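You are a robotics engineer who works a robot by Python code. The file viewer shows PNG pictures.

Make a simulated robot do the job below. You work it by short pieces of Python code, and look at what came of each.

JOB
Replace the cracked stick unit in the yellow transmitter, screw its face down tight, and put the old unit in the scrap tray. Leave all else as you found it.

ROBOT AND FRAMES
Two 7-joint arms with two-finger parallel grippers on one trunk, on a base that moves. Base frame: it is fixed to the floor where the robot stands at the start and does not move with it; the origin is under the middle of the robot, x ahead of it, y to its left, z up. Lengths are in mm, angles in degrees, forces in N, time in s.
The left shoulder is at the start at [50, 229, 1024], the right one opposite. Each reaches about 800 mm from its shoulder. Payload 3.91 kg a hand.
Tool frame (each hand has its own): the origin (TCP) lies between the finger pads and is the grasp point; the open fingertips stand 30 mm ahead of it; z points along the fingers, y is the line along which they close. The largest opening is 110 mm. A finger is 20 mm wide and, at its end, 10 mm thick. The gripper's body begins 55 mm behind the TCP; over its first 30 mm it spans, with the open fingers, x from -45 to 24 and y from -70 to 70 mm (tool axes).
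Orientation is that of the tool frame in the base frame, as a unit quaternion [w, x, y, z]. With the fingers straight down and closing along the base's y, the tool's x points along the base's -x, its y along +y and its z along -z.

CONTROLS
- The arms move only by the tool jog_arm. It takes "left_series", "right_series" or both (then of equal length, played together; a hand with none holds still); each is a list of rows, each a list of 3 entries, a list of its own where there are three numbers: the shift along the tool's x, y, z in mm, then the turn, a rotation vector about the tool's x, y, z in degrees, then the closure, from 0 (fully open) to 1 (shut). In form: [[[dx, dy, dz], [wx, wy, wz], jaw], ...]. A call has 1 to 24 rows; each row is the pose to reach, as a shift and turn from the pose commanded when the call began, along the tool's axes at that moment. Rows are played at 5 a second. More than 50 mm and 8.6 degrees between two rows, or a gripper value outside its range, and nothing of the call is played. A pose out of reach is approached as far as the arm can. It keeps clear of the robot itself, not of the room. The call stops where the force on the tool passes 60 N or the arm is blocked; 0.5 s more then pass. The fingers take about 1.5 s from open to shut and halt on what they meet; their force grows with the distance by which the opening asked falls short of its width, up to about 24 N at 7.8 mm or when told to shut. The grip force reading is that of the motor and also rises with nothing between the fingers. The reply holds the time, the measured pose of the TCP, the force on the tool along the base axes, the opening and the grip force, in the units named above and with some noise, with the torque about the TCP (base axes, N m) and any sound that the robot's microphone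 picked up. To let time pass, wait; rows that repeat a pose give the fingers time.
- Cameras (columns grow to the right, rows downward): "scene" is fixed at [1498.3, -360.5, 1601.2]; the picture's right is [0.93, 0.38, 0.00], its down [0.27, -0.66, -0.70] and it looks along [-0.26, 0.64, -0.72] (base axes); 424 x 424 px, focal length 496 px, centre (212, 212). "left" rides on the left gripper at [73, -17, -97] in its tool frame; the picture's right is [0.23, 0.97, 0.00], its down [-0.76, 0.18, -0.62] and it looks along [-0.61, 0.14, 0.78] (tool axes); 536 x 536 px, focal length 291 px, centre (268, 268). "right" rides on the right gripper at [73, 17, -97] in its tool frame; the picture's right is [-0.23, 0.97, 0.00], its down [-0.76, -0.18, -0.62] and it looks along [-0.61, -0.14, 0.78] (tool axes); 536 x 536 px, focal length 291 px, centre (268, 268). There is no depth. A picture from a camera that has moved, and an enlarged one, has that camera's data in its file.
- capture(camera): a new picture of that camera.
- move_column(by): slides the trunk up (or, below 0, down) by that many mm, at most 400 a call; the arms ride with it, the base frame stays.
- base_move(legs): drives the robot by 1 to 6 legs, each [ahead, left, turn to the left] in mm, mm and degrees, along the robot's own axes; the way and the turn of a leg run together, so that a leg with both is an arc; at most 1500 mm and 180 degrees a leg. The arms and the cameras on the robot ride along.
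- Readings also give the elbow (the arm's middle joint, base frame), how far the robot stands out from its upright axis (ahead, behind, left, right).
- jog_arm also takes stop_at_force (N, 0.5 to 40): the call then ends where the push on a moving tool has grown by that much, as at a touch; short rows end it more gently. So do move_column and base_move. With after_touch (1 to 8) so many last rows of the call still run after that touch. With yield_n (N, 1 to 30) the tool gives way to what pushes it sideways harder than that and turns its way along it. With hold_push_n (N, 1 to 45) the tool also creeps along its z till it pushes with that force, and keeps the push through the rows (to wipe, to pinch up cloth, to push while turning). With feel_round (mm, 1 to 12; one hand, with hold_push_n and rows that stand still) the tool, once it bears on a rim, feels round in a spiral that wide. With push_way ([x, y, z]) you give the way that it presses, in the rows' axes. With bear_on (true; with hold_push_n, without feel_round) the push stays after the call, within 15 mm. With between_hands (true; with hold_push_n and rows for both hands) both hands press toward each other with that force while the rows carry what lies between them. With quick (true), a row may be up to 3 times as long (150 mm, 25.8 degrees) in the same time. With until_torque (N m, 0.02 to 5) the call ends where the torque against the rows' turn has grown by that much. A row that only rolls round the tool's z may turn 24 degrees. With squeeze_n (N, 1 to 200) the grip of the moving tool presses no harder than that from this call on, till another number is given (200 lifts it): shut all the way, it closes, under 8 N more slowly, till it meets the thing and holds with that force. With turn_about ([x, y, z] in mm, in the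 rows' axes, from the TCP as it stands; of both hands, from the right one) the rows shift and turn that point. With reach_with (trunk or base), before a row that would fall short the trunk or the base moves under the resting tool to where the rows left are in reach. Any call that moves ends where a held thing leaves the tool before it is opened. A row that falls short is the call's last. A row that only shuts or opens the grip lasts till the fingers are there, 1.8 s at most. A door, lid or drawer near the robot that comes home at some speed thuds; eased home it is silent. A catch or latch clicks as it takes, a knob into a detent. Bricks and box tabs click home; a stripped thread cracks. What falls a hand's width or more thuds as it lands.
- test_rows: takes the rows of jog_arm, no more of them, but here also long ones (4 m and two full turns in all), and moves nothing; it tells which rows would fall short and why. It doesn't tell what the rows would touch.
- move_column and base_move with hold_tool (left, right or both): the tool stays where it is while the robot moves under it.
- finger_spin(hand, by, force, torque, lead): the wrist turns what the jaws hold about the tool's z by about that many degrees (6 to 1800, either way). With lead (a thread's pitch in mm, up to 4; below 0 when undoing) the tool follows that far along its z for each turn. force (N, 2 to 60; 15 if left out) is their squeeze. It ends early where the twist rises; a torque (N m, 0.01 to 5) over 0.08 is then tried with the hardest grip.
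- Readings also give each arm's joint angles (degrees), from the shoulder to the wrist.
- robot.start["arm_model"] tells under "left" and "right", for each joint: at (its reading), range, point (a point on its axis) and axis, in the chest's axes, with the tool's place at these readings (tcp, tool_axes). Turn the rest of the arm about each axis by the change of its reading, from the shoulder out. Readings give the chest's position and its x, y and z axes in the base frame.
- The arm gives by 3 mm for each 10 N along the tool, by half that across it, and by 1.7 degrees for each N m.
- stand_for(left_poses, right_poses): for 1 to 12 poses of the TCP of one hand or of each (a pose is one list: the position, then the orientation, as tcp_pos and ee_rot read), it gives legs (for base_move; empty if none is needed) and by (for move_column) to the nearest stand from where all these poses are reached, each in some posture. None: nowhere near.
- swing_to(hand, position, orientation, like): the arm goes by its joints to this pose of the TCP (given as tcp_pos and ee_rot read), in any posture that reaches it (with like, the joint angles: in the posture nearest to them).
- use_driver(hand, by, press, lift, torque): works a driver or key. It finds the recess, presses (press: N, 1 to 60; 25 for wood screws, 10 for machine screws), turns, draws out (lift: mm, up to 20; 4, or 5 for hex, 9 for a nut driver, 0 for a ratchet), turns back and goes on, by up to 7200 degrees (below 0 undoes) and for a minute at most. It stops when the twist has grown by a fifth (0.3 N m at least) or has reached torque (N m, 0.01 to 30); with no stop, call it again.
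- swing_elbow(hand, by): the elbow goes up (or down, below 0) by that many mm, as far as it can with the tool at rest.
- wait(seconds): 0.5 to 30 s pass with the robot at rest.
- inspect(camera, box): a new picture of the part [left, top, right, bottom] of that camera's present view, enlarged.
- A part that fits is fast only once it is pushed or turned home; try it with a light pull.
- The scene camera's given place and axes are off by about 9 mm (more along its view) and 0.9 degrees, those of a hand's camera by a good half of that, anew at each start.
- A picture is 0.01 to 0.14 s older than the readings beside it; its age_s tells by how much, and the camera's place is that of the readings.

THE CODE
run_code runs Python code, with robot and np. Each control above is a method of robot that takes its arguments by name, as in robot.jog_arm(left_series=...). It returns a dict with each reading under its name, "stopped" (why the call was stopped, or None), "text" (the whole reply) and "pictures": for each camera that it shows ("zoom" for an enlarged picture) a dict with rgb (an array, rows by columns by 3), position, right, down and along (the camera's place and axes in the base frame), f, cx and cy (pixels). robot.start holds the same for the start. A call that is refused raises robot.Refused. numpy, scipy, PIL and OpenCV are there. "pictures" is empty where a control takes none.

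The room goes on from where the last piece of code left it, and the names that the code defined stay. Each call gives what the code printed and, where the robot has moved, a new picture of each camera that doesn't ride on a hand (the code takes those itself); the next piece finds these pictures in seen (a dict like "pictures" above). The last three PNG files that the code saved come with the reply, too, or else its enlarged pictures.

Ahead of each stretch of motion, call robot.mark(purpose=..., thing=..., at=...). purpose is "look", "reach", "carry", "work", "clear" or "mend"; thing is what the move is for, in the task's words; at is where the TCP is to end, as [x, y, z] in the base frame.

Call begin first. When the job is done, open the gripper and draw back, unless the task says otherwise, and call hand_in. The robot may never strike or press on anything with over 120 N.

Request:
begin()

```text
The code runs in /workdir/runs/start0.
time_s: 0.0
left_tcp_pos: [243.5, 408.7, 1009.9]
left_ee_rot: [0.0, 0.0, 1.0, 0.0]
left_force: [0.0, -0.2, 0.3]
left_ft_torque: [0.01, 0.01, 0.02]
left_finger_gap: 110.0
left_gripper_force: 0.0
left_joint angles: [41.1, 122.7, -19.7, 125.0, 124.7, -95.7, 19.6]
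left_elbow: [-40.6, 494.7, 1158.3]
right_tcp_pos: [375.2, -179.0, 1001.9]
right_ee_rot: [0.001, 0.0, 1.0, 0.0]
right_force: [0.5, 0.6, 0.4]
right_ft_torque: [-0.02, -0.01, -0.03]
right_finger_gap: 109.9
right_gripper_force: 0.0
right_joint angles: [96.5, 44.0, -64.7, 112.9, -72.8, 115.2, -106.2]
right_elbow: [280.7, -428.5, 1058.1]
trunk travel left (down, up): [-244.0, 259.0]
robot x, y, heading: [-0.4, 3.9, 0.0]
stands out: [421.0, 295.0, 564.0, 500.0]
chest position: [-0.4, -0.6, 1023.9]
chest axes: [[1.0, 0.0, 0.0], [0.0, 1.0, 0.0], [0.0, 0.0, 1.0]]
at 0 s; pictures: scene
```

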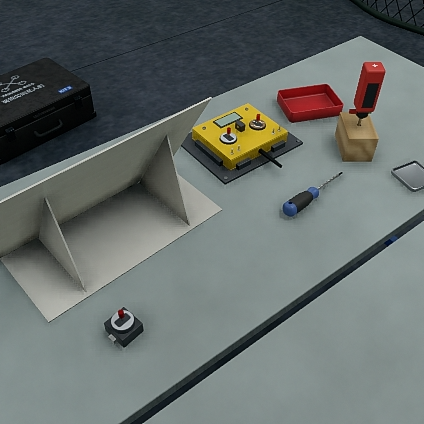

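```python
from PIL import Image
import json
print(robot.start.keys())
print(robot.start['text'])
print(robot.start['arm_model'])
def save(p,name,scale=1):
    im=Image.fromarray(np.asarray(p['rgb']).astype(np.uint8))
    if scale!=1: im=im.resize((int(im.width*scale),int(im.height*scale)),Image.LANCZOS)
    im.save(name)
r=robot.inspect(camera='scene',box=[175,85,305,195]); z1=r['pictures']['zoom']; save(z1,'a.png'); print({k:v for k,v in z1.items() if k!='rgb'}, z1['rgb'].shape)
r=robot.inspect(camera='scene',box=[270,45,424,230]); z2=r['pictures']['zoom']; save(z2,'b.png')
r=robot.inspect(camera='scene',box=[90,293,160,363]); z3=r['pictures']['zoom']; save(z3,'c.png')
```

```text
dict_keys(['stopped', 'text', 'time_s', 'left_tcp_pos', 'left_ee_rot', 'left_force', 'left_ft_torque', 'left_finger_gap', 'left_gripper_force', 'left_joint angles', 'left_elbow', 'right_tcp_pos', 'right_ee_rot', 'right_force', 'right_ft_torque', 'right_finger_gap', 'right_gripper_force', 'right_joint angles', 'right_elbow', 'trunk travel left (down, up)', 'robot x, y, heading', 'stands out', 'chest position', 'chest axes', 'pictures', 'arm_model'])
time_s: 0.0
left_tcp_pos: [243.5, 408.7, 1009.9]
left_ee_rot: [0.0, 0.0, 1.0, 0.0]
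left_force: [0.0, -0.2, 0.3]
left_ft_torque: [0.01, 0.01, 0.02]
left_finger_gap: 110.0
left_gripper_force: 0.0
left_joint angles: [41.1, 122.7, -19.7, 125.0, 124.7, -95.7, 19.6]
left_elbow: [-40.6, 494.7, 1158.3]
right_tcp_pos: [375.2, -179.0, 1001.9]
right_ee_rot: [0.001, 0.0, 1.0, 0.0]
right_force: [0.5, 0.6, 0.4]
right_ft_torque: [-0.02, -0.01, -0.03]
right_finger_gap: 109.9
right_gripper_force: 0.0
right_joint angles: [96.5, 44.0, -64.7, 112.9, -72.8, 115.2, -106.2]
right_elbow: [280.7, -428.5, 1058.1]
trunk travel left (down, up): [-244.0, 259.0]
robot x, y, heading: [-0.4, 3.9, 0.0]
stands out: [421.0, 295.0, 564.0, 500.0]
chest position: [-0.4, -0.6, 1023.9]
chest axes: [[1.0, 0.0, 0.0], [0.0, 1.0, 0.0], [0.0, 0.0, 1.0]]
{'left': {'at': [41.14, 122.7, -19.7, 125.04, 124.68, -95.67, 19.61], 'range': [[-66.0, 170.0], [-23.0, 147.0], [-147.0, 147.0], [2.0, 144.0], [-164.0, 164.0], [-115.0, 115.0], [-172.0, 172.0]], 'point': [[50.0, 164.6, 0.0], [50.0, 229.0, 0.0], [16.9, 307.3, 37.8], [-42.3, 493.5, 134.2], [52.2, 477.3, 155.0], [243.4, 409.2, 175.1], [243.4, 409.2, 120.1]], 'axis': [[0.0, -1.0, 0.0], [0.7531, 0.0, 0.658], [0.3554, -0.8415, -0.4068], [0.2674, 0.5086, -0.8184], [-0.9374, 0.3341, -0.0986], [-0.3357, -0.942, 0.0002], [0.0002, 0.0001, 1.0]], 'slides': [False, False, False, False, False, False, False], 'tcp': [243.4, 409.1, -14.9], 'tool_axes': [[-1.0, 0.0001, 0.0002], [0.0001, 1.0, -0.0001], [-0.0002, -0.0001, -1.0]]}, 'right': {'at': [96.46, 43.99, -64.65, 112.91, -72.79, 115.16, -106.16], 'range': [[-66.0, 170.0], [-23.0, 147.0], [-147.0, 147.0], [2.0, 144.0], [-164.0, 164.0], [-115.0, 115.0], [-172.0, 172.0]], 'point': [[50.0, -164.6, 0.0], [50.0, -229.0, 0.0], [116.5, -293.6, 7.5], [283.1, -431.3, 35.0], [324.9, -355.6, 81.2], [376.3, -178.3, 168.0],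 [376.3, -178.2, 113.0]], 'axis': [[0.0, -1.0, 0.0], [0.1125, 0.0, -0.9936], [0.7149, -0.6946, 0.081], [-0.3971, -0.308, 0.8645], [0.2519, 0.8693, 0.4253], [-0.9605, 0.2782, 0.0001], [-0.0001, 0.0002, -1.0]], 'slides': [False, False, False, False, False, False, False], 'tcp': [376.3, -178.2, -22.0], 'tool_axes': [[-1.0, -0.0001, 0.0001], [-0.0001, 1.0, 0.0002], [-0.0001, 0.0002, -1.0]]}}
{'position': array([1498.3, -360.5, 1601.2]), 'right': array([0.9252, 0.3794, 0.    ]), 'down': array([ 0.2722, -0.6637, -0.6967]), 'along': array([-0.2644,  0.6446, -0.7173]), 'f': 1616.6, 'cx': 120.7, 'cy': 446.8, 'age_s': 0.092} (424, 424, 3)
at 0 s; pictures: a.png, b.png, c.png
```

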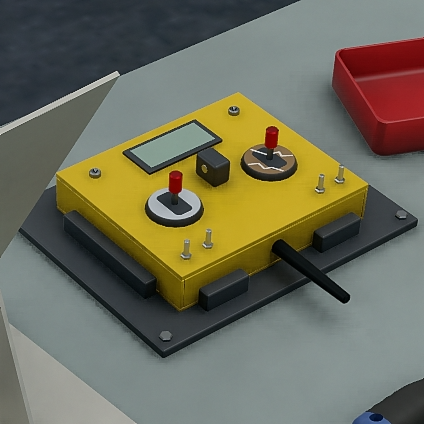

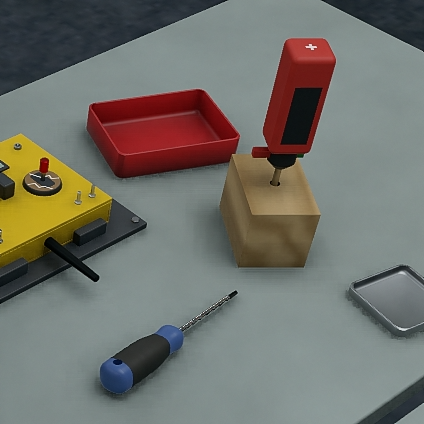

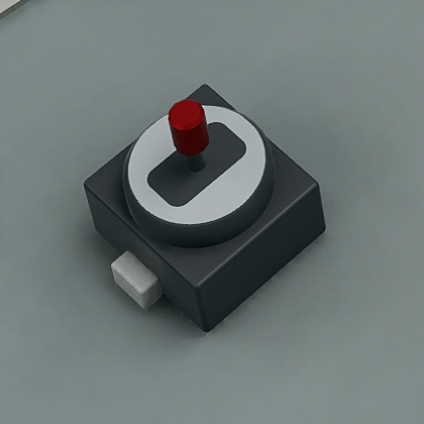

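```python
pl=robot.capture(camera='left')['pictures']['left']; save(pl,'a.png')
pr=robot.capture(camera='right')['pictures']['right']; save(pr,'b.png')
ps=robot.capture(camera='scene')['pictures']['scene']; save(ps,'c.png',2.5)
def ray(p,u,v):
    d=np.array(p['along'])+np.array(p['right'])*(u-p['cx'])/p['f']+np.array(p['down'])*(v-p['cy'])/p['f']
    return np.array(p['position'],float),d/np.linalg.norm(d)
def onz(p,u,v,z):
    o,d=ray(p,u,v); return o+d*(z-o[2])/d[2]
def proj(p,X):
    d=np.array(X,float)-np.array(p['position']); z=d@np.array(p['along'])
    return np.array([p['cx']+p['f']*(d@np.array(p['right']))/z,p['cy']+p['f']*(d@np.array(p['down']))/z])
np.set_printoptions(precision=1,suppress=True)
for z in (700,750,800,850,900):
    print(z,[onz(ps,*uv,z) for uv in [(240,150),(124,335),(310,105),(357,150),(360,37),(0,187),(410,176),(300,203)]])
```

```text
700 [array([1146.2,  710.7,  700. ]), array([1132.7,   57.2,  700. ]), array([1275.4, 1011.2,  700. ]), array([1458.5,  838.8,  700. ]), array([1337.2, 1536.6,  700. ]), array([608.1, 320.9, 700. ]), array([1613.7,  780.8,  700. ]), array([1363.9,  565.5,  700. ])]
750 [array([1165.8,  651.3,  750. ]), array([1153.,   34.,  750.]), array([1287.7,  935.1,  750. ]), array([1460.7,  772.2,  750. ]), array([1346.1, 1431.3,  750. ]), array([657.5, 283.1, 750. ]), array([1607.3,  717.5,  750. ]), array([1371.3,  514.1,  750. ])]
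800 [array([1185.3,  591.9,  800. ]), array([1173.3,   10.8,  800. ]), array([1300.1,  859. ,  800. ]), array([1462.9,  705.7,  800. ]), array([1355.1, 1326.1,  800. ]), array([706.9, 245.3, 800. ]), array([1600.9,  654.2,  800. ]), array([1378.8,  462.7,  800. ])]
850 [array([1204.8,  532.4,  850. ]), array([1193.6,  -12.3,  850. ]), array([1312.5,  782.9,  850. ]), array([1465.1,  639.2,  850. ]), array([1364. , 1220.8,  850. ]), array([756.3, 207.5, 850. ]), array([1594.5,  590.9,  850. ]), array([1386.3,  411.3,  850. ])]
900 [array([1224.4,  473. ,  900. ]), array([1213.9,  -35.5,  900. ]), array([1324.8,  706.8,  900. ]), array([1467.4,  572.6,  900. ]), array([1372.9, 1115.6,  900. ]), array([805.7, 169.7, 900. ]), array([1588.1,  527.5,  900. ]), array([1393.7,  360. ,  900. ])]
at 0 s; pictures: a.png, b.png, c.png
```

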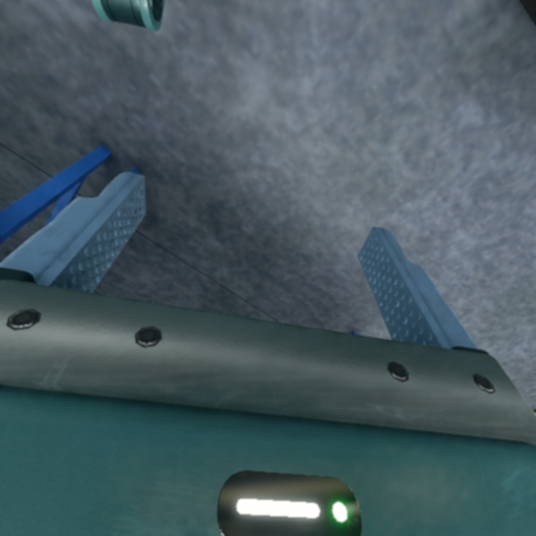

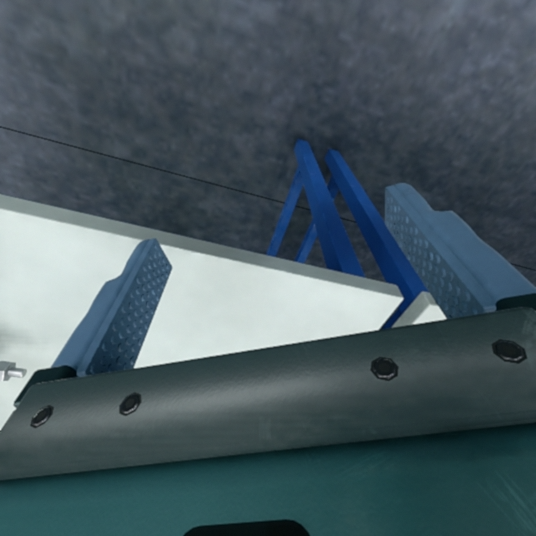

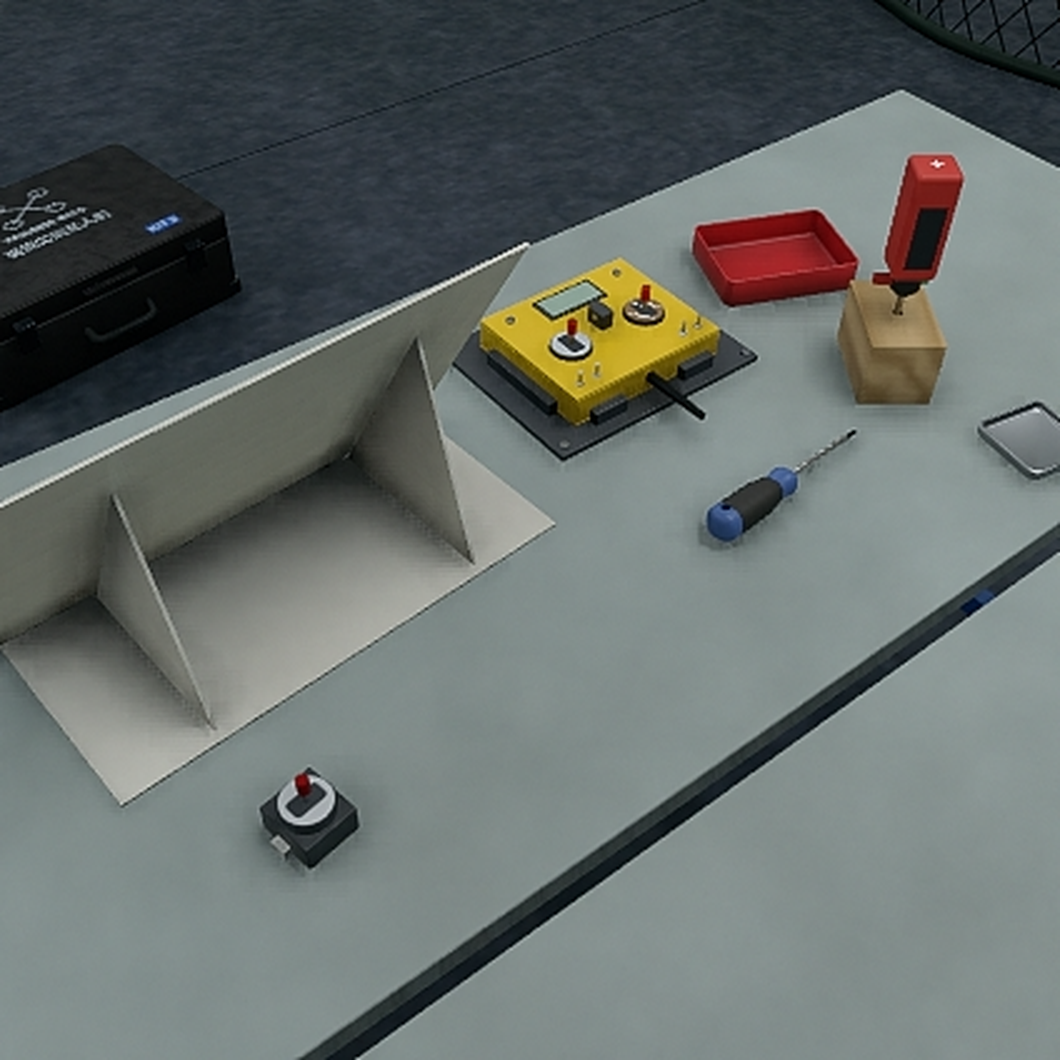

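```python
for z in (650,700,750,800,850):
    print(z,'rightcam',[onz(pr,*uv,z)[:2] for uv in [(0,208),(200,251),(403,297),(378,330),(430,303),(445,318),(410,326)]])
    print('   scene gap',[onz(ps,*uv,z)[:2] for uv in [(120,424),(424,210),(133,424),(424,219)]],'edge',[onz(ps,*uv,z)[:2] for uv in [(0,187),(360,36),(424,67)]])
print('legs',[onz(pr,*uv,0)[:2] for uv in [(301,142),(332,152)]],[onz(pl,*uv,0)[:2] for uv in [(107,150),(135,171),(353,332)]])
print('case',[onz(ps,*uv,0)[:2] for uv in [(96,116),(0,163)]], [onz(ps,*uv,200)[:2] for uv in [(89,85),(45,58)]])
print('net',[onz(ps,*uv,0)[:2] for uv in [(350,0),(424,34)]])
```

```text
650 rightcam [array([ 421.9, -654.7]), array([ 581.9, -357.5]), array([793.1,  21.9]), array([892.8, -29.7]), array([825.2,  80.3]), array([883.9, 119.2]), array([894.9,  43.3])]
   scene gap [array([1198.8,  -88.5]), array([1671.6,  717.2]), array([1221.5,  -79.2]), array([1675.1,  682.7])] edge [array([558.7, 358.7]), array([1326.6, 1650.5]), array([1594. , 1493.7])]
700 rightcam [array([ 408.6, -599.7]), array([ 550.7, -335.6]), array([738.4,   1.5]), array([827. , -44.4]), array([766.9,  53.3]), array([819.1,  87.9]), array([828.8,  20.4])]
   scene gap [array([1214.5, -102.8]), array([1662.5,  660.6]), array([1236.1,  -94. ]), array([1665.8,  627.9])] edge [array([608.1, 320.9]), array([1335.7, 1544.8]), array([1589. , 1396.3])]
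750 rightcam [array([ 395.3, -544.7]), array([ 519.6, -313.8]), array([683.7, -19. ]), array([761.2, -59.2]), array([708.6,  26.3]), array([754.2,  56.6]), array([762.8,  -2.4])]
   scene gap [array([1230.3, -117.1]), array([1653.4,  603.9]), array([1250.6, -108.7]), array([1656.5,  573.1])] edge [array([657.5, 283.1]), array([1344.7, 1439.1]), array([1583.9, 1298.8])]
800 rightcam [array([ 382. , -489.7]), array([ 488.4, -291.9]), array([628.9, -39.5]), array([695.3, -73.9]), array([650.3,  -0.6]), array([689.4,  25.2]), array([696.7, -25.3])]
   scene gap [array([1246. , -131.4]), array([1644.3,  547.3]), array([1265.2, -123.5]), array([1647.2,  518.2])] edge [array([706.9, 245.3]), array([1353.7, 1333.4]), array([1578.9, 1201.3])]
850 rightcam [array([ 368.8, -434.6]), array([ 457.3, -270.1]), array([574.2, -60. ]), array([629.5, -88.6]), array([592. , -27.6]), array([624.6,  -6.1]), array([630.6, -48.2])]
   scene gap [array([1261.8, -145.7]), array([1635.2,  490.6]), array([1279.7, -138.3]), array([1637.9,  463.4])] edge [array([756.3, 207.5]), array([1362.7, 1227.7]), array([1573.9, 1103.9])]
legs [array([ 618.2, -112.8]), array([678.3,  -7.5])] [array([ 624.4, -110.5]), array([682., -14.]), array([1387.5, 1193.4])]
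case [array([  31.1, 1521.1]), array([-198.1,  992.6])] [array([  32.3, 1513.2]), array([-350. , 1662.1])]
net [array([1027.7, 3588. ]), array([1613.3, 3222.2])]
at 0 s; pictures: none, as the robot has not moved
```

```python
def zoom(cam,cx,cy,s):
    W=424 if cam=='scene' else 536
    l=min(max(cx-s/2,0),W-s); t=min(max(cy-s/2,0),W-s)
    return robot.inspect(camera=cam,box=[int(l),int(t),int(l+s),int(t+s)])['pictures']['zoom']
def mosaic(ps_,name,scale=1,cols=2):
    ims=[Image.fromarray(np.asarray(p['rgb']).astype(np.uint8)) for p in ps_]
    w,h=ims[0].size; w=int(w*scale);h=int(h*scale)
    rows=(len(ims)+cols-1)//cols
    M=Image.new('RGB',(w*cols,h*rows))
    for i,im in enumerate(ims): M.paste(im.resize((w,h),Image.LANCZOS),((i%cols)*w,(i//cols)*h))
    M.save(name)
Z={}
Z['txL']=zoom('scene',215,140,70); save(Z['txL'],'a.png',2)
Z['txR']=zoom('scene',262,130,70); save(Z['txR'],'b.png',2)
Z['drv']=zoom('scene',360,127,70); save(Z['drv'],'c.png',2)
```

```text
at 0 s; pictures: a.png, b.png, c.png
```

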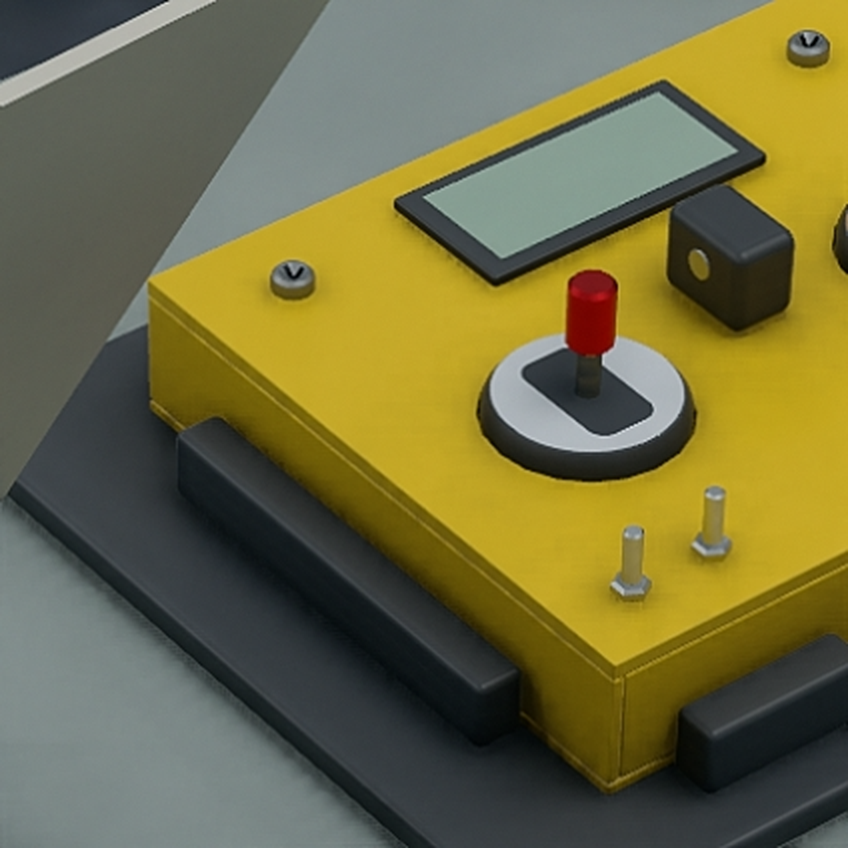

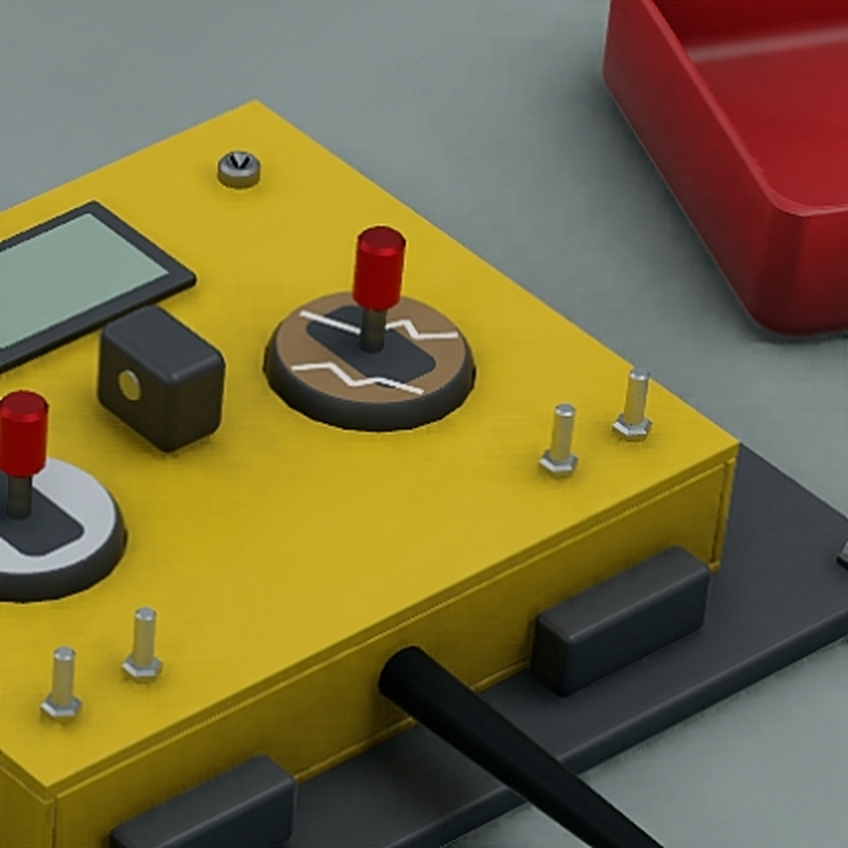

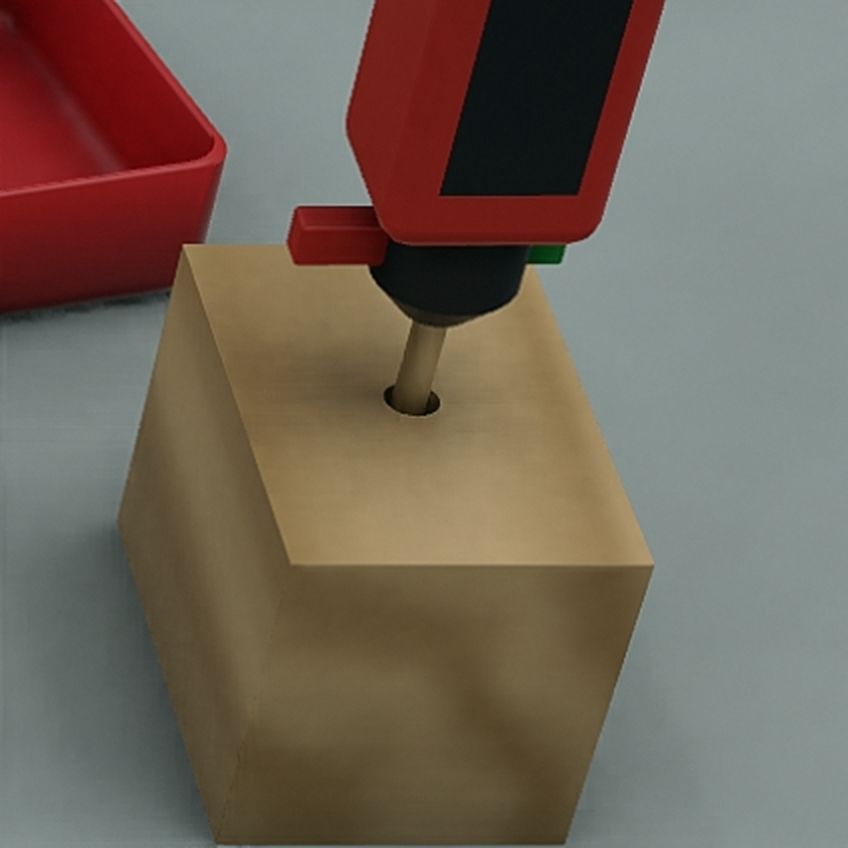

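```python
Z['drvtop']=zoom('scene',368,90,70); save(Z['drvtop'],'a.png',2)
Z['sd']=zoom('scene',313,195,70); save(Z['sd'],'b.png',2)
Z['dish']=zoom('scene',400,176,70); Z['tray']=zoom('scene',310,103,76); mosaic([Z['dish'],Z['tray']],'c.png',1.5)
```

```text
at 0 s; pictures: a.png, b.png, c.png
```

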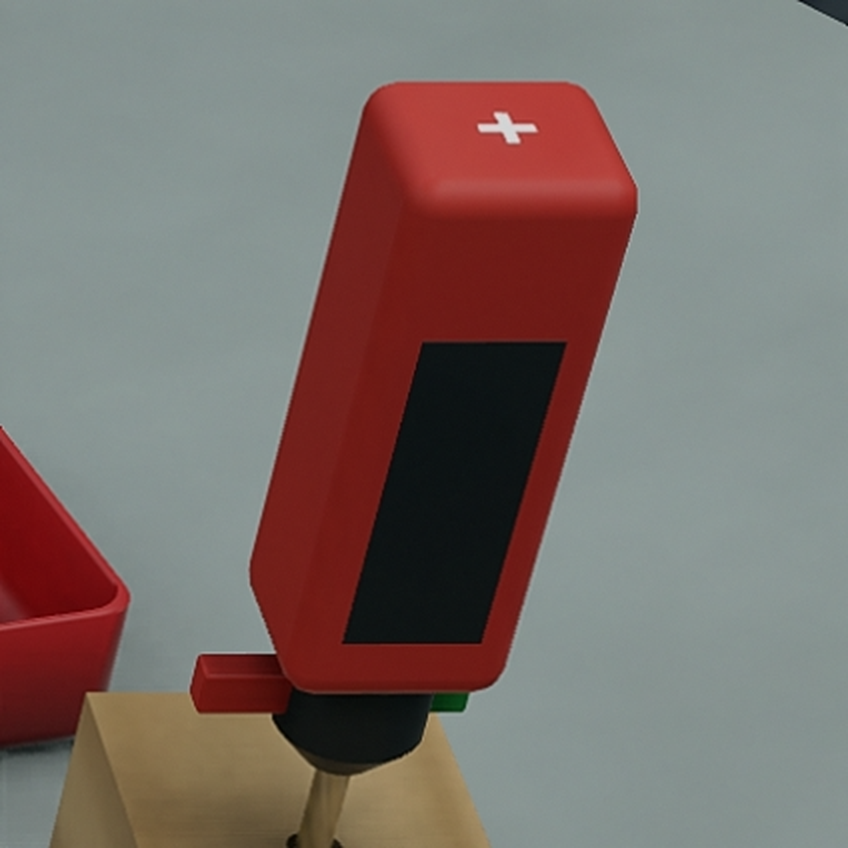

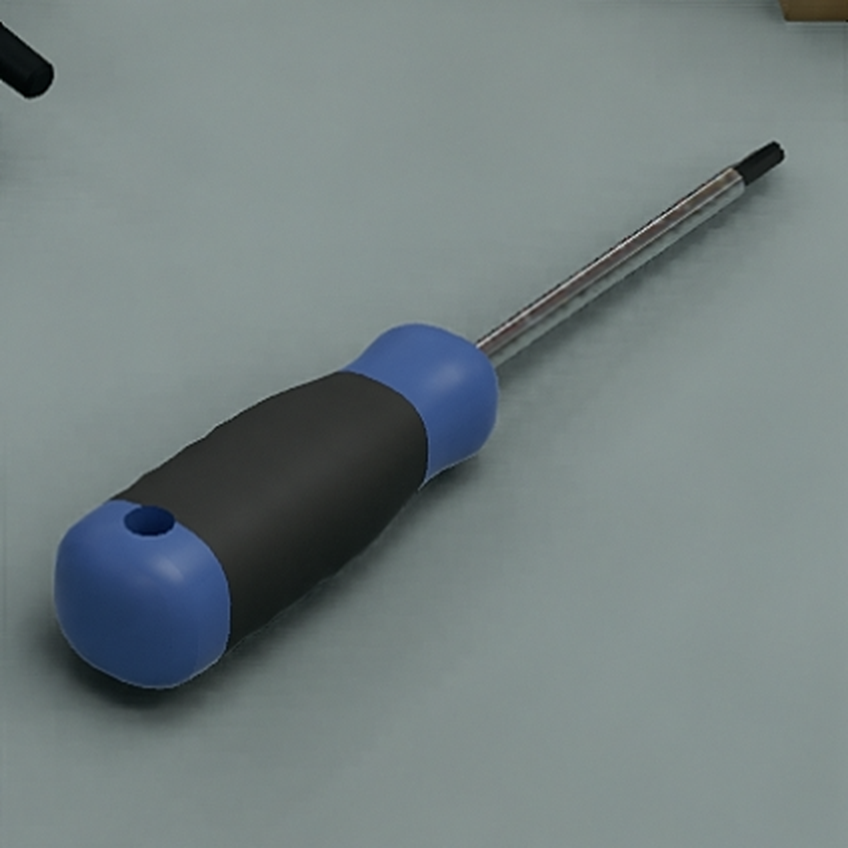

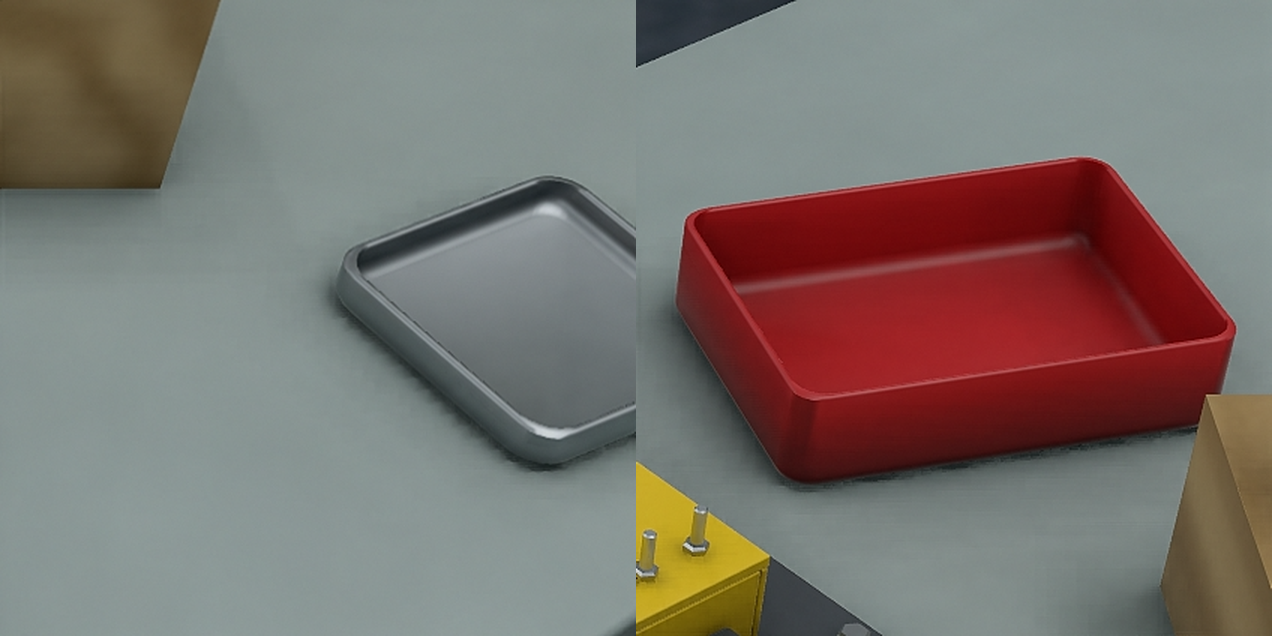

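```python
ZT=838
def vert(p,uvb,uvt,zb=ZT,p2=None):
    B=onz(p,*uvb,zb); o,d=ray(p2 or p,*uvt)
    t=((B[:2]-o[:2])@d[:2])/(d[:2]@d[:2]); T=o+d*t
    return B,T
h=lambda u,v:(u/2,v/2)
print('block',vert(Z['drv'],h(217,843),h(291,565)),vert(Z['drv'],h(566,843),h(653,566)),vert(Z['drv'],h(118,522),h(184,244)))
print('tx',vert(Z['txL'],h(611,792),h(617,666),ZT+6),vert(Z['txL'],h(151,408),h(148,283),ZT+6))
Z['part']=zoom('scene',170,160,140); save(Z['part'],'a.png',2)
Z['part2']=zoom('scene',70,255,140); save(Z['part2'],'b.png',2)
Z['new']=z3; save(z3,'c.png',2)
```

```text
block (array([1442. ,  598.6,  838. ]), array([1443. ,  598.6,  906.3])) (array([1505.5,  624.6,  838. ]), array([1506.1,  624.6,  906. ])) (array([1401.2,  693.8,  838. ]), array([1402.1,  693.9,  907.1]))
tx (array([1207.7,  460.7,  844. ]), array([1208. ,  460.8,  875.3])) (array([1077.8,  536.7,  844. ]), array([1078. ,  536.8,  875.4]))
at 0 s; pictures: a.png, b.png, c.png
```

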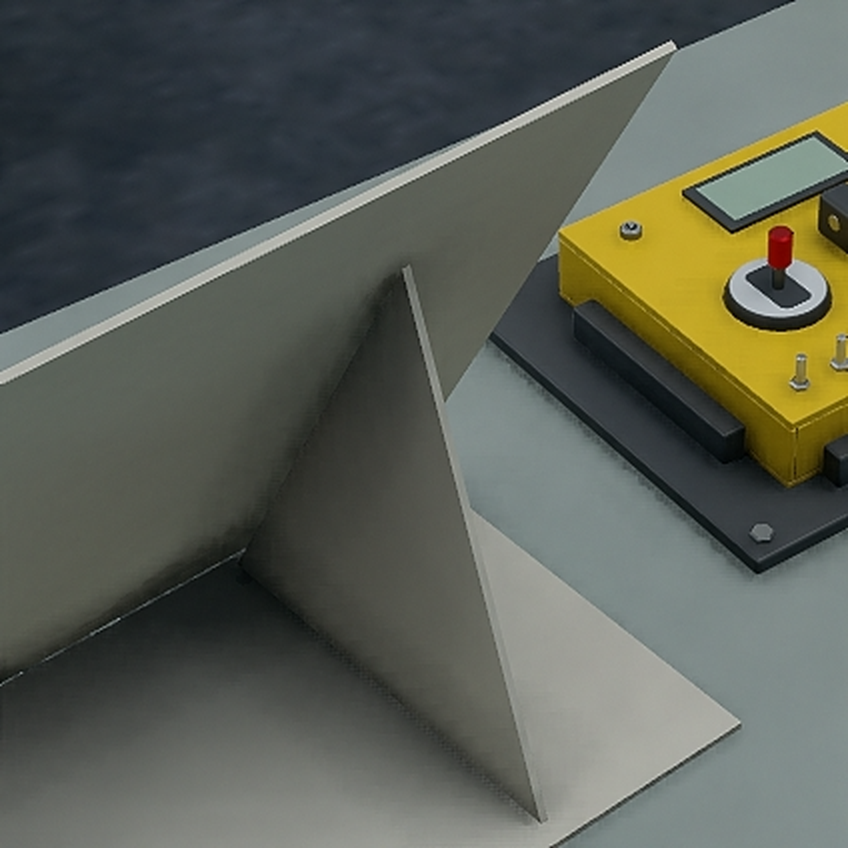

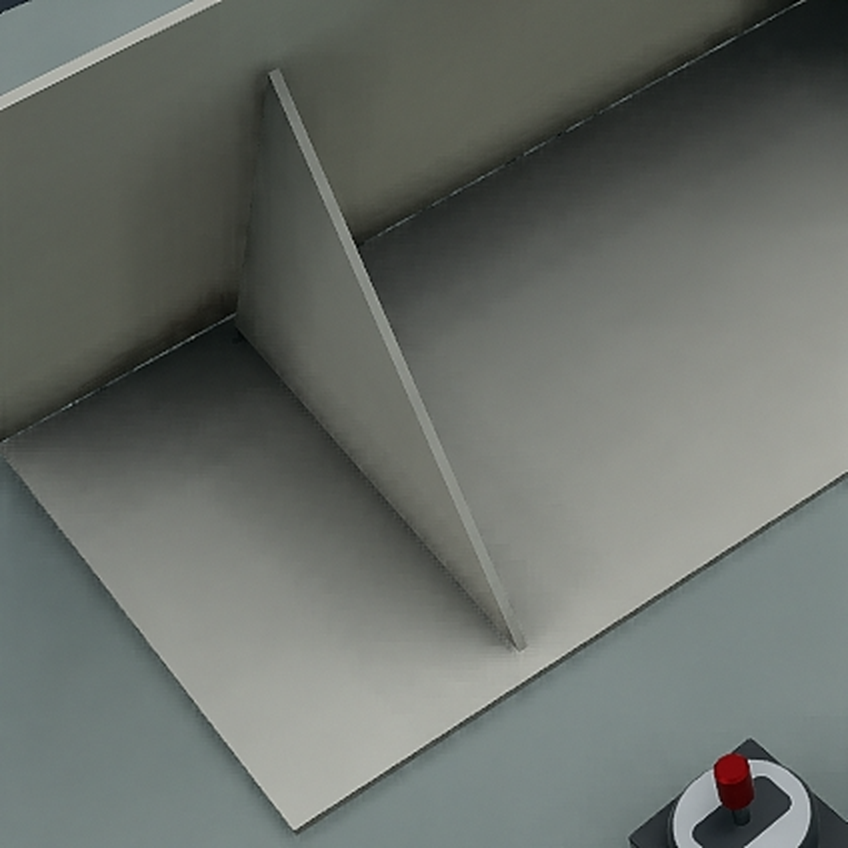

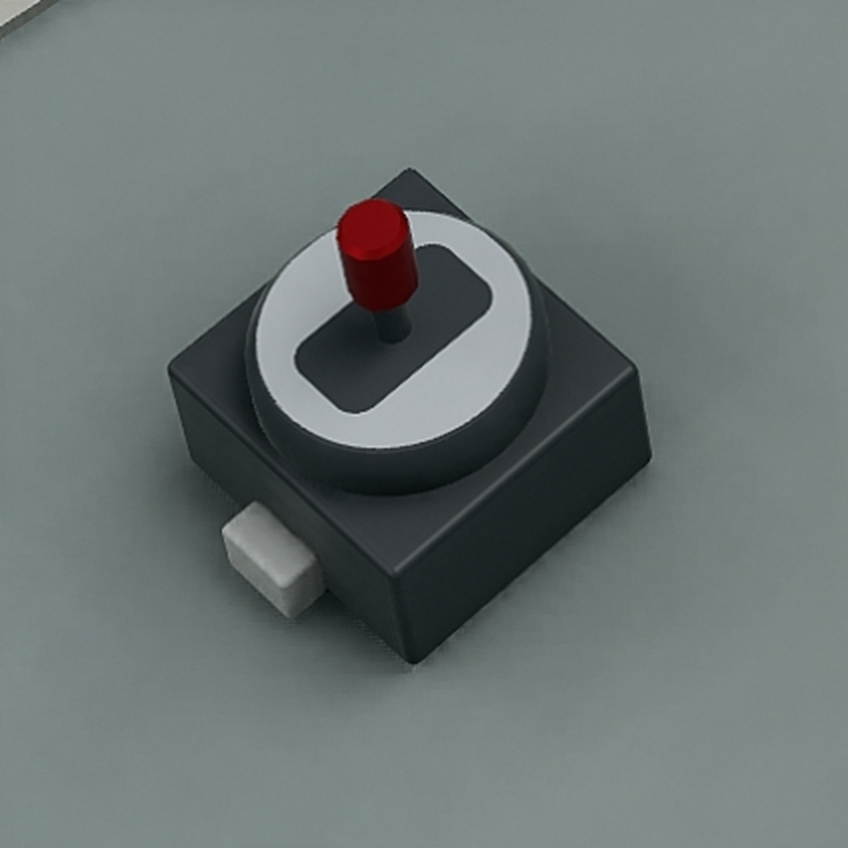

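```python
TH=np.radians(-30.5)
N=np.array([np.cos(TH),np.sin(TH),0]); L=np.array([-np.sin(TH),np.cos(TH),0]); UP=np.array([0,0,1.])
def T(X): X=np.array(X,float); return np.array([X@N,X@L,X[2]])
def B(n,l,z): return N*n+L*l+UP*z
print('edge',[T(onz(ps,*uv,ZT)) for uv in [(0,187),(360,36),(424,67)]],[T(onz(pr,*uv,ZT)) for uv in [(0,208),(403,297),(430,303)]])
print('gap',[T(onz(ps,*uv,ZT)) for uv in [(120,424),(424,210)]])
print('legs',[T(onz(pr,*uv,0)) for uv in [(301,142),(332,152)]],[T(onz(pl,*uv,0)) for uv in [(107,150),(135,171),(353,332)]])
print('board base',T(onz(Z['part'],*h(741,725),ZT)),T(onz(Z['part2'],*h(296,830),ZT)),T(onz(Z['part2'],*h(0,445),ZT)),T(onz(Z['part'],*h(243,560),ZT)),T(onz(Z['part'],*h(543,821),ZT)),T(onz(Z['part'],*h(470,507),ZT)))
for z in (950,1000,1050,1100,1150): print(z,T(onz(Z['part'],*h(675,44),z)),T(onz(Z['part'],*h(408,266),z)),T(onz(Z['part2'],*h(0,100),z)))
zt=875.5
print('tx corners',T(onz(Z['txL'],*h(617,666),zt)),T(onz(Z['txL'],*h(148,283),zt)),T(onz(Z['txR'],*h(256,100),zt)),T(onz(Z['txR'],*h(739,441),zt)))
print('screws',T(onz(Z['txL'],*h(293,272),zt+4)),T(onz(Z['txR'],*h(239,162),zt+4)))
print('sticks',T(onz(Z['txL'],*h(588,391),zt+6)),T(onz(Z['txR'],*h(371,346),zt+6)))
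print('lug',[T(x) for x in vert(Z['txR'],h(170,452),h(174,382),zt)])
print('new',[T(x) for x in vert(Z['new'],h(413,666),h(396,573),ZT)],[T(onz(Z['new'],*h(*uv),ZT+22)) for uv in [(396,573),(168,368),(411,168),(637,367)]])
print('hole',T(onz(Z['drv'],*h(412,401),906.5)),[T(x) for x in vert(Z['drv'],h(412,401),h(507,128),906.5,Z['drvtop'])])
print('block',[T(onz(Z['drv'],*h(*uv),906.5)) for uv in [(291,565),(653,566),(184,244)]])
print('tray',[T(onz(Z['tray'],(u-636)/1.5,v/1.5,ZT+33)) for u,v in [(685,212),(1100,153),(1240,335),(803,403)]])
print('dish',[T(onz(Z['dish'],u/1.5,v/1.5,ZT+8)) for u,v in [(335,255),(553,170),(545,445)]])
print('sd',[T(onz(Z['sd'],*h(*uv),ZT+12)) for uv in [(100,630),(780,150)]])
print('case',[T(onz(ps,*uv,0)) for uv in [(96,116),(0,163)]])
print('hands',T(robot.start['left_tcp_pos']),T(robot.start['right_tcp_pos']))
print('wheel',onz(pl,130,15,50))
```

```text
edge [array([531.5, 564.4, 838. ]), array([ 536.3, 1770.2,  838. ]), array([ 785. , 1770.7,  838. ])] [array([ 547.8, -197.1,  838. ]), array([534. , 250.7, 838. ]), array([532.9, 289.3, 838. ])]
gap [array([1156.1,  515.9,  838. ]), array([1154.9, 1265.5,  838. ])]
legs [array([589.9, 216.6,   0. ]), array([588.2, 337.8,   0. ])] [array([594. , 221.7,   0. ]), array([594.7, 334.1,   0. ]), array([ 589.8, 1732.5,    0. ])]
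board base [891.4 919.9 838. ] [925.  504.8 838. ] [732.7 488.7 838. ] [709.7 824.3 838. ] [886.6 836.9 838. ] [736.5 909.3 838. ]
950 [ 668.2 1059.7  950. ] [724.2 897.7 950. ] [708.6 533.  950. ]
1000 [ 730.1 1012.9 1000. ] [ 781.8  863.3 1000. ] [ 767.3  526.6 1000. ]
1050 [ 792.  966. 1050.] [ 839.4  828.9 1050. ] [ 826.1  520.2 1050. ]
1100 [ 853.8  919.2 1100. ] [ 896.9  794.5 1100. ] [ 884.9  513.8 1100. ]
1150 [ 915.7  872.4 1150. ] [ 954.5  760.1 1150. ] [ 943.6  507.4 1150. ]
tx corners [ 807.2 1009.9  875.5] [ 656.5 1009.6  875.5] [ 655.9 1188.4  875.5] [ 806.9 1187.4  875.5]
screws [ 675.7 1031.9  879.5] [ 675.9 1166.6  879.5]
sticks [ 744.1 1053.1  881.5] [ 744.2 1144.   881.5]
lug [array([ 740.9, 1094.4,  875.5]), array([ 740.9, 1094.4,  892.5])]
new [array([1049.3,  585.1,  838. ]), array([1049.6,  585.9,  863. ])] [array([1047.9,  586.4,  860. ]), array([1000.2,  577. ,  860. ]), array([992. , 621.2, 860. ]), array([1040.2,  629.9,  860. ])]
hole [ 918.5 1306.   906.5] [array([ 918.5, 1306. ,  906.5]), array([ 919.3, 1306.5, 1061. ])]
block [array([ 939.6, 1248. ,  906.5]), array([ 981. , 1302. ,  906.5]), array([ 855.4, 1310.3,  906.5])]
tray [array([ 652. , 1296.6,  871. ]), array([ 708.1, 1429.1,  871. ]), array([ 808. , 1386.4,  871. ]), array([ 752.5, 1253. ,  871. ])]
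dish [array([1029.9, 1307.7,  846. ]), array([1042.5, 1380. ,  846. ]), array([1106.5, 1291.7,  846. ])]
sd [array([ 987.6, 1015.9,  850. ]), array([ 972.6, 1205.4,  850. ])]
case [array([-745.2, 1326.4,    0. ]), array([-674.5,  754.7,    0. ])]
hands [   2.4  475.7 1009.9] [ 414.1   36.2 1001.9]
wheel [212.3  12.5  50. ]
at 0 s; pictures: none, as the robot has not moved
```

```python
a=zoom('left',110,110,220); b=zoom('right',350,240,220); c=zoom('right',60,340,120)
save(a,'a.png');save(b,'b.png');save(c,'c.png')
for z in (0,100,300): print(z,[onz(pl,*uv,z) for uv in [(0,0),(95,0),(165,0),(158,30),(100,20),(268,0),(536,0)]])
for z in (0,100,300): print(z,[onz(pr,*uv,z) for uv in [(0,0),(268,0),(400,0),(536,0)]])
import inspect as _i
print([m for m in dir(robot) if not m.startswith('_')])
```

```text
0 [array([ 264.4, -359. ,    0. ]), array([203.6, -99.2,   0. ]), array([158.8,  92.3,   0. ]), array([230.3,  73. ,   0. ]), array([245.5, -90.8,   0. ]), array([ 92.8, 374.1,   0. ]), array([ -78.8, 1107.6,    0. ])]
100 [array([ 255.9, -291.3,  100. ]), array([200.6, -54.9, 100. ]), array([159.9, 119.3, 100. ]), array([224.9, 101.8, 100. ]), array([238.8, -47.2, 100. ]), array([ 99.9, 375.7, 100. ]), array([ -56.3, 1043. ,  100. ])]
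300 [array([ 239. , -155.7,  300. ]), array([194.7,  33.7, 300. ]), array([162. , 173.4, 300. ]), array([214.2, 159.3, 300. ]), array([225.3,  39.9, 300. ]), array([113.9, 378.9, 300. ]), array([-11.2, 913.8, 300. ])]
0 [array([  57.3, -870.9,    0. ]), array([ 225.3, -143.6,    0. ]), array([308.1, 214.6,   0. ]), array([393.3, 583.7,   0. ])]
100 [array([  79.7, -806.3,  100. ]), array([ 232.4, -145.3,  100. ]), array([307.6, 180.4, 100. ]), array([385.1, 515.9, 100. ])]
300 [array([ 124.4, -677.1,  300. ]), array([ 246.5, -148.5,  300. ]), array([306.6, 111.8, 300. ]), array([368.6, 380.1, 300. ])]
['Refused', 'start']
at 0 s; pictures: a.png, b.png, c.png
```

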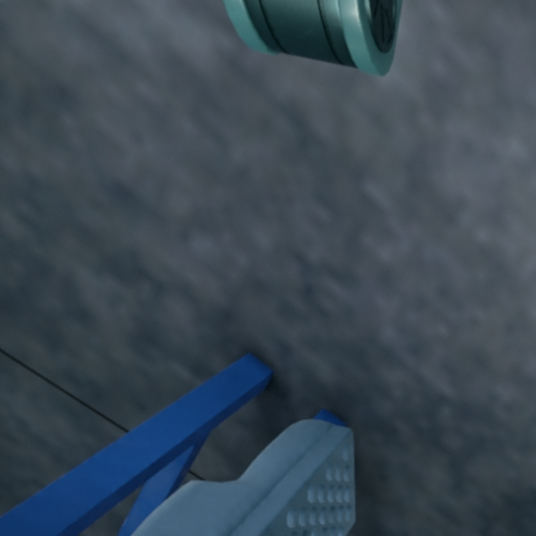

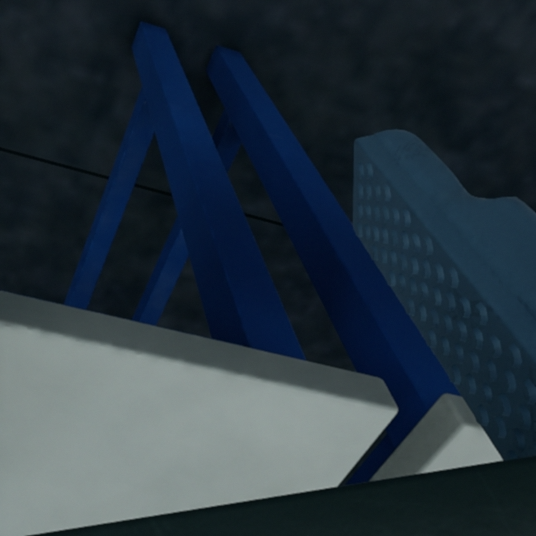

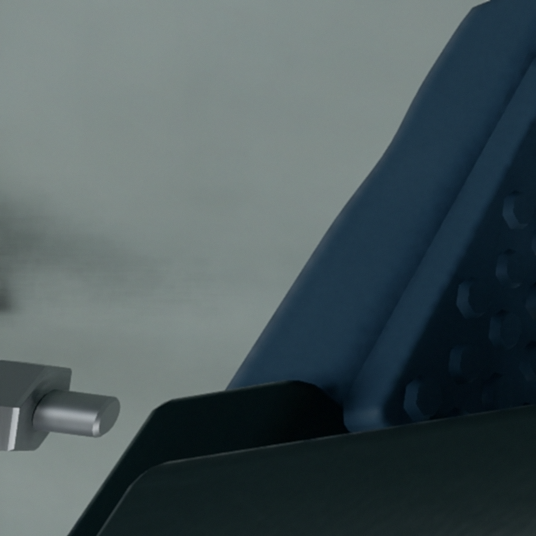

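```python
from scipy.spatial.transform import Rotation as Ro, Slerp
from scipy.optimize import least_squares
AM=robot.start['arm_model']
def fk(hand,q):
    m=AM[hand]; R=np.eye(3); t=np.zeros(3); pts=[]
    for i in range(7):
        p=np.array(m['point'][i]); a=np.array(m['axis'][i]); a=a/np.linalg.norm(a)
        pts.append(R@p+t)
        Ri=Ro.from_rotvec(a*np.radians(q[i]-m['at'][i])).as_matrix()
        t=R@(p-Ri@p)+t; R=R@Ri
    return R@np.array(m['tcp'])+t, R@np.array(m['tool_axes']).T, np.array(pts)
def Rz(d): return Ro.from_euler('z',d,degrees=True).as_matrix()
R0=np.diag([-1.,1,-1]); RT=Rz(np.degrees(TH))
def Rdown(psi): return Rz(psi)@R0   # in table frame
def ik(hand,stand,p,R,q0,w=0.02):
    n,l,hd,cz=stand; Rc=Rz(hd); c=np.array([n,l,cz])
    pc=Rc.T@(np.array(p)-c); Rr=Rc.T@R
    lo,hi=np.array(AM[hand]['range']).T
    def f(q):
        a,b,_=fk(hand,q)
        return np.r_[a-pc,200*Ro.from_matrix(b@Rr.T).as_rotvec(),w*(q-q0)]
    s=least_squares(f,np.clip(q0,lo+.1,hi-.1),bounds=(lo,hi))
    a,b,pts=fk(hand,s.x)
    return s.x,np.linalg.norm(s.fun[:6]),pts@Rc.T+c
bp=np.array([np.array([733,489,838])*(1-a)+np.array([699,905,838])*a+b*np.array([155,13,262]) for a in np.linspace(0,1,30) for b in np.linspace(0,1,20)])
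def segd(P,a,b):
    t=np.clip((P-a)@(b-a)/((b-a)@(b-a)),0,1); return np.linalg.norm(P-a-t[:,None]*(b-a),axis=1).min()
q0=np.array(AM['right']['at'])
for st in [(300,600,30.5,1280),(350,750,30.5,1280),(380,750,30.5,1280),(300,700,60,1280),(340,700,60,1280),(370,700,60,1280),(340,600,80,1280),(370,600,80,1280)]:
    q,e,pts=ik('right',st,(1020,603,880),Rdown(101),q0)
    print(st,q,round(e,1),'elbow',pts[3],'clear',round(segd(bp,pts[4],pts[5])))
```

```text
(300, 600, 30.5, 1280) [  91.6   32.3 -147.    72.5 -113.8   26.2 -172. ] 111.8 elbow [ 769.8  429.6 1270.5] clear 7
(350, 750, 30.5, 1280) [  92.9   53.4 -147.    86.5 -129.9   28.6 -172. ] 102.3 elbow [ 799.6  467.7 1273.1] clear 6
(380, 750, 30.5, 1280) [  94.1   55.  -147.    91.8 -129.5   32.3 -172. ] 93.8 elbow [ 826.5  459.8 1276.7] clear 17
(300, 700, 60, 1280) [ -66.   121.4  -26.4   71.1 -164.   -29.4 -116.7] 19.3 elbow [ 830.4  622.4 1326.3] clear 95
(340, 700, 60, 1280) [ -66.   123.7  -27.3   77.3 -164.   -26.5 -115.6] 1.9 elbow [ 869.8  633.4 1330.5] clear 112
(370, 700, 60, 1280) [ -63.6  125.9  -30.6   85.1 -156.8  -21.7 -122. ] 0.1 elbow [ 897.5  641.5 1341.8] clear 121
(340, 600, 80, 1280) [ -44.4  109.5  -50.7   80.  -164.   -24.7 -113.3] 0.1 elbow [ 879.4  627.9 1334.6] clear 116
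(370, 600, 80, 1280) [ -37.9  110.8  -55.5   88.2 -164.   -18.8 -114.5] 0.1 elbow [ 907.   624.3 1347.8] clear 124
at 0 s; pictures: none, as the robot has not moved
```

```python
for st in [(340,750,45,1280),(300,680,60,1280),(330,680,60,1280),(360,680,60,1280),(300,600,75,1280),(330,600,75,1280)]:
  for psi in (101,11,-79):
    best=[]
    for q7 in (-150,-60,60):
      qq=np.array([90,70,-85,80,-90,80,q7],float)
      q,e,pts=ik('right',st,(1020,603,880),Rdown(psi),qq); best.append((round(e),np.linalg.norm((q-qq)[:6]),q,pts))
    e,_,q,pts=min(best,key=lambda x:x[:2])
    print(st,psi,q,e,'elbow',pts[3],'clear',round(segd(bp,pts[4],pts[5])))
def quat(Rt):
    q=Ro.from_matrix(RT@Rt).as_quat(); return [q[3],q[0],q[1],q[2]]
for psi in (101,11,-79):
    r=robot.stand_for(right_poses=[list(B(1020,603,880))+quat(Rdown(psi))]); print(psi,r['text'])
r=robot.stand_for(left_poses=[list(B(919,1306,1080))+quat(Rdown(0)),list(B(1070,1335,1010))+quat(Rdown(0)),list(B(676,1032,1040))+quat(Rdown(0))],right_poses=[list(B(744,1144,880))+quat(Rdown(0))]); print(r['text'])
```

```text
(340, 750, 45, 1280) 101 [ 64.3  76.  -99.3  68.5 -82.5  55.9 114.7] 0 elbow [ 805.6  473.2 1236.2] clear 63
(340, 750, 45, 1280) 11 [  63.5   76.   -98.3   68.5  -82.8   56.  -155.2] 0 elbow [ 805.2  472.8 1235.4] clear 63
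(340, 750, 45, 1280) -79 [ 63.5  76.  -98.3  68.5 -82.8  56.1 -65.2] 0 elbow [ 805.3  472.8 1235.4] clear 63
(300, 680, 60, 1280) 101 [  62.6   84.5 -105.4   63.7  -70.4   51.2  111.6] 0 elbow [ 809.3  490.7 1252.9] clear 72
(300, 680, 60, 1280) 11 [  61.5   84.6 -104.2   63.7  -70.6   51.3 -158.4] 0 elbow [ 809.2  490.4 1252.5] clear 72
(300, 680, 60, 1280) -79 [  61.5   84.6 -104.2   63.7  -70.6   51.3  -68.4] 0 elbow [ 809.2  490.4 1252.5] clear 72
(330, 680, 60, 1280) 101 [  65.3   88.9 -108.4   73.8  -76.    48.8  118.7] 0 elbow [ 831.4  471.4 1263.8] clear 82
(330, 680, 60, 1280) 11 [  64.9   88.9 -107.9   73.8  -76.    48.8 -151.2] 0 elbow [ 831.4  471.4 1263.8] clear 82
(330, 680, 60, 1280) -79 [  64.8   88.9 -107.8   73.8  -76.    48.8  -61.2] 0 elbow [ 831.4  471.4 1263.8] clear 82
(360, 680, 60, 1280) 101 [  67.1   92.6 -110.5   82.6  -81.7   47.2  125.6] 0 elbow [ 853.1  455.  1271.7] clear 90
(360, 680, 60, 1280) 11 [  67.4   92.6 -110.8   82.7  -81.8   47.2 -144.3] 0 elbow [ 853.1  455.  1271.6] clear 90
(360, 680, 60, 1280) -79 [  67.4   92.6 -110.8   82.6  -81.8   47.2  -54.4] 0 elbow [ 853.1  455.  1271.6] clear 90
(300, 600, 75, 1280) 101 [  66.6   95.5 -118.4   67.5  -61.6   44.8  113.4] 0 elbow [ 829.9  494.3 1276.1] clear 86
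(300, 600, 75, 1280) 11 [  69.6   95.7 -120.8   67.5  -62.3   45.1 -156.4] 0 elbow [ 829.5  493.1 1275.1] clear 86
(300, 600, 75, 1280) -79 [  69.6   95.7 -120.8   67.5  -62.3   45.1  -66.4] 0 elbow [ 829.5  493.1 1275.1] clear 86
(330, 600, 75, 1280) 101 [  69.3   99.8 -119.1   77.1  -70.5   43.3  121.8] 0 elbow [ 852.5  473.6 1283.6] clear 94
(330, 600, 75, 1280) 11 [  73.4  100.3 -122.1   77.1  -71.9   44.2 -147.8] 0 elbow [ 851.3  470.6 1280.8] clear 93
(330, 600, 75, 1280) -79 [  73.4  100.3 -122.1   77.1  -71.9   44.2  -57.8] 0 elbow [ 851.3  470.7 1280.8] clear 93
101 legs: [[600.0, 375.0, 0.0], [0.0, 0.0, 30.0]]
by: 0.0
11 legs: [[600.0, 375.0, 0.0], [0.0, 0.0, 30.0]]
by: 0.0
-79 legs: [[600.0, 375.0, 0.0], [0.0, 0.0, 30.0]]
by: 0.0
legs: None
by: None
at 0 s; pictures: scene
```

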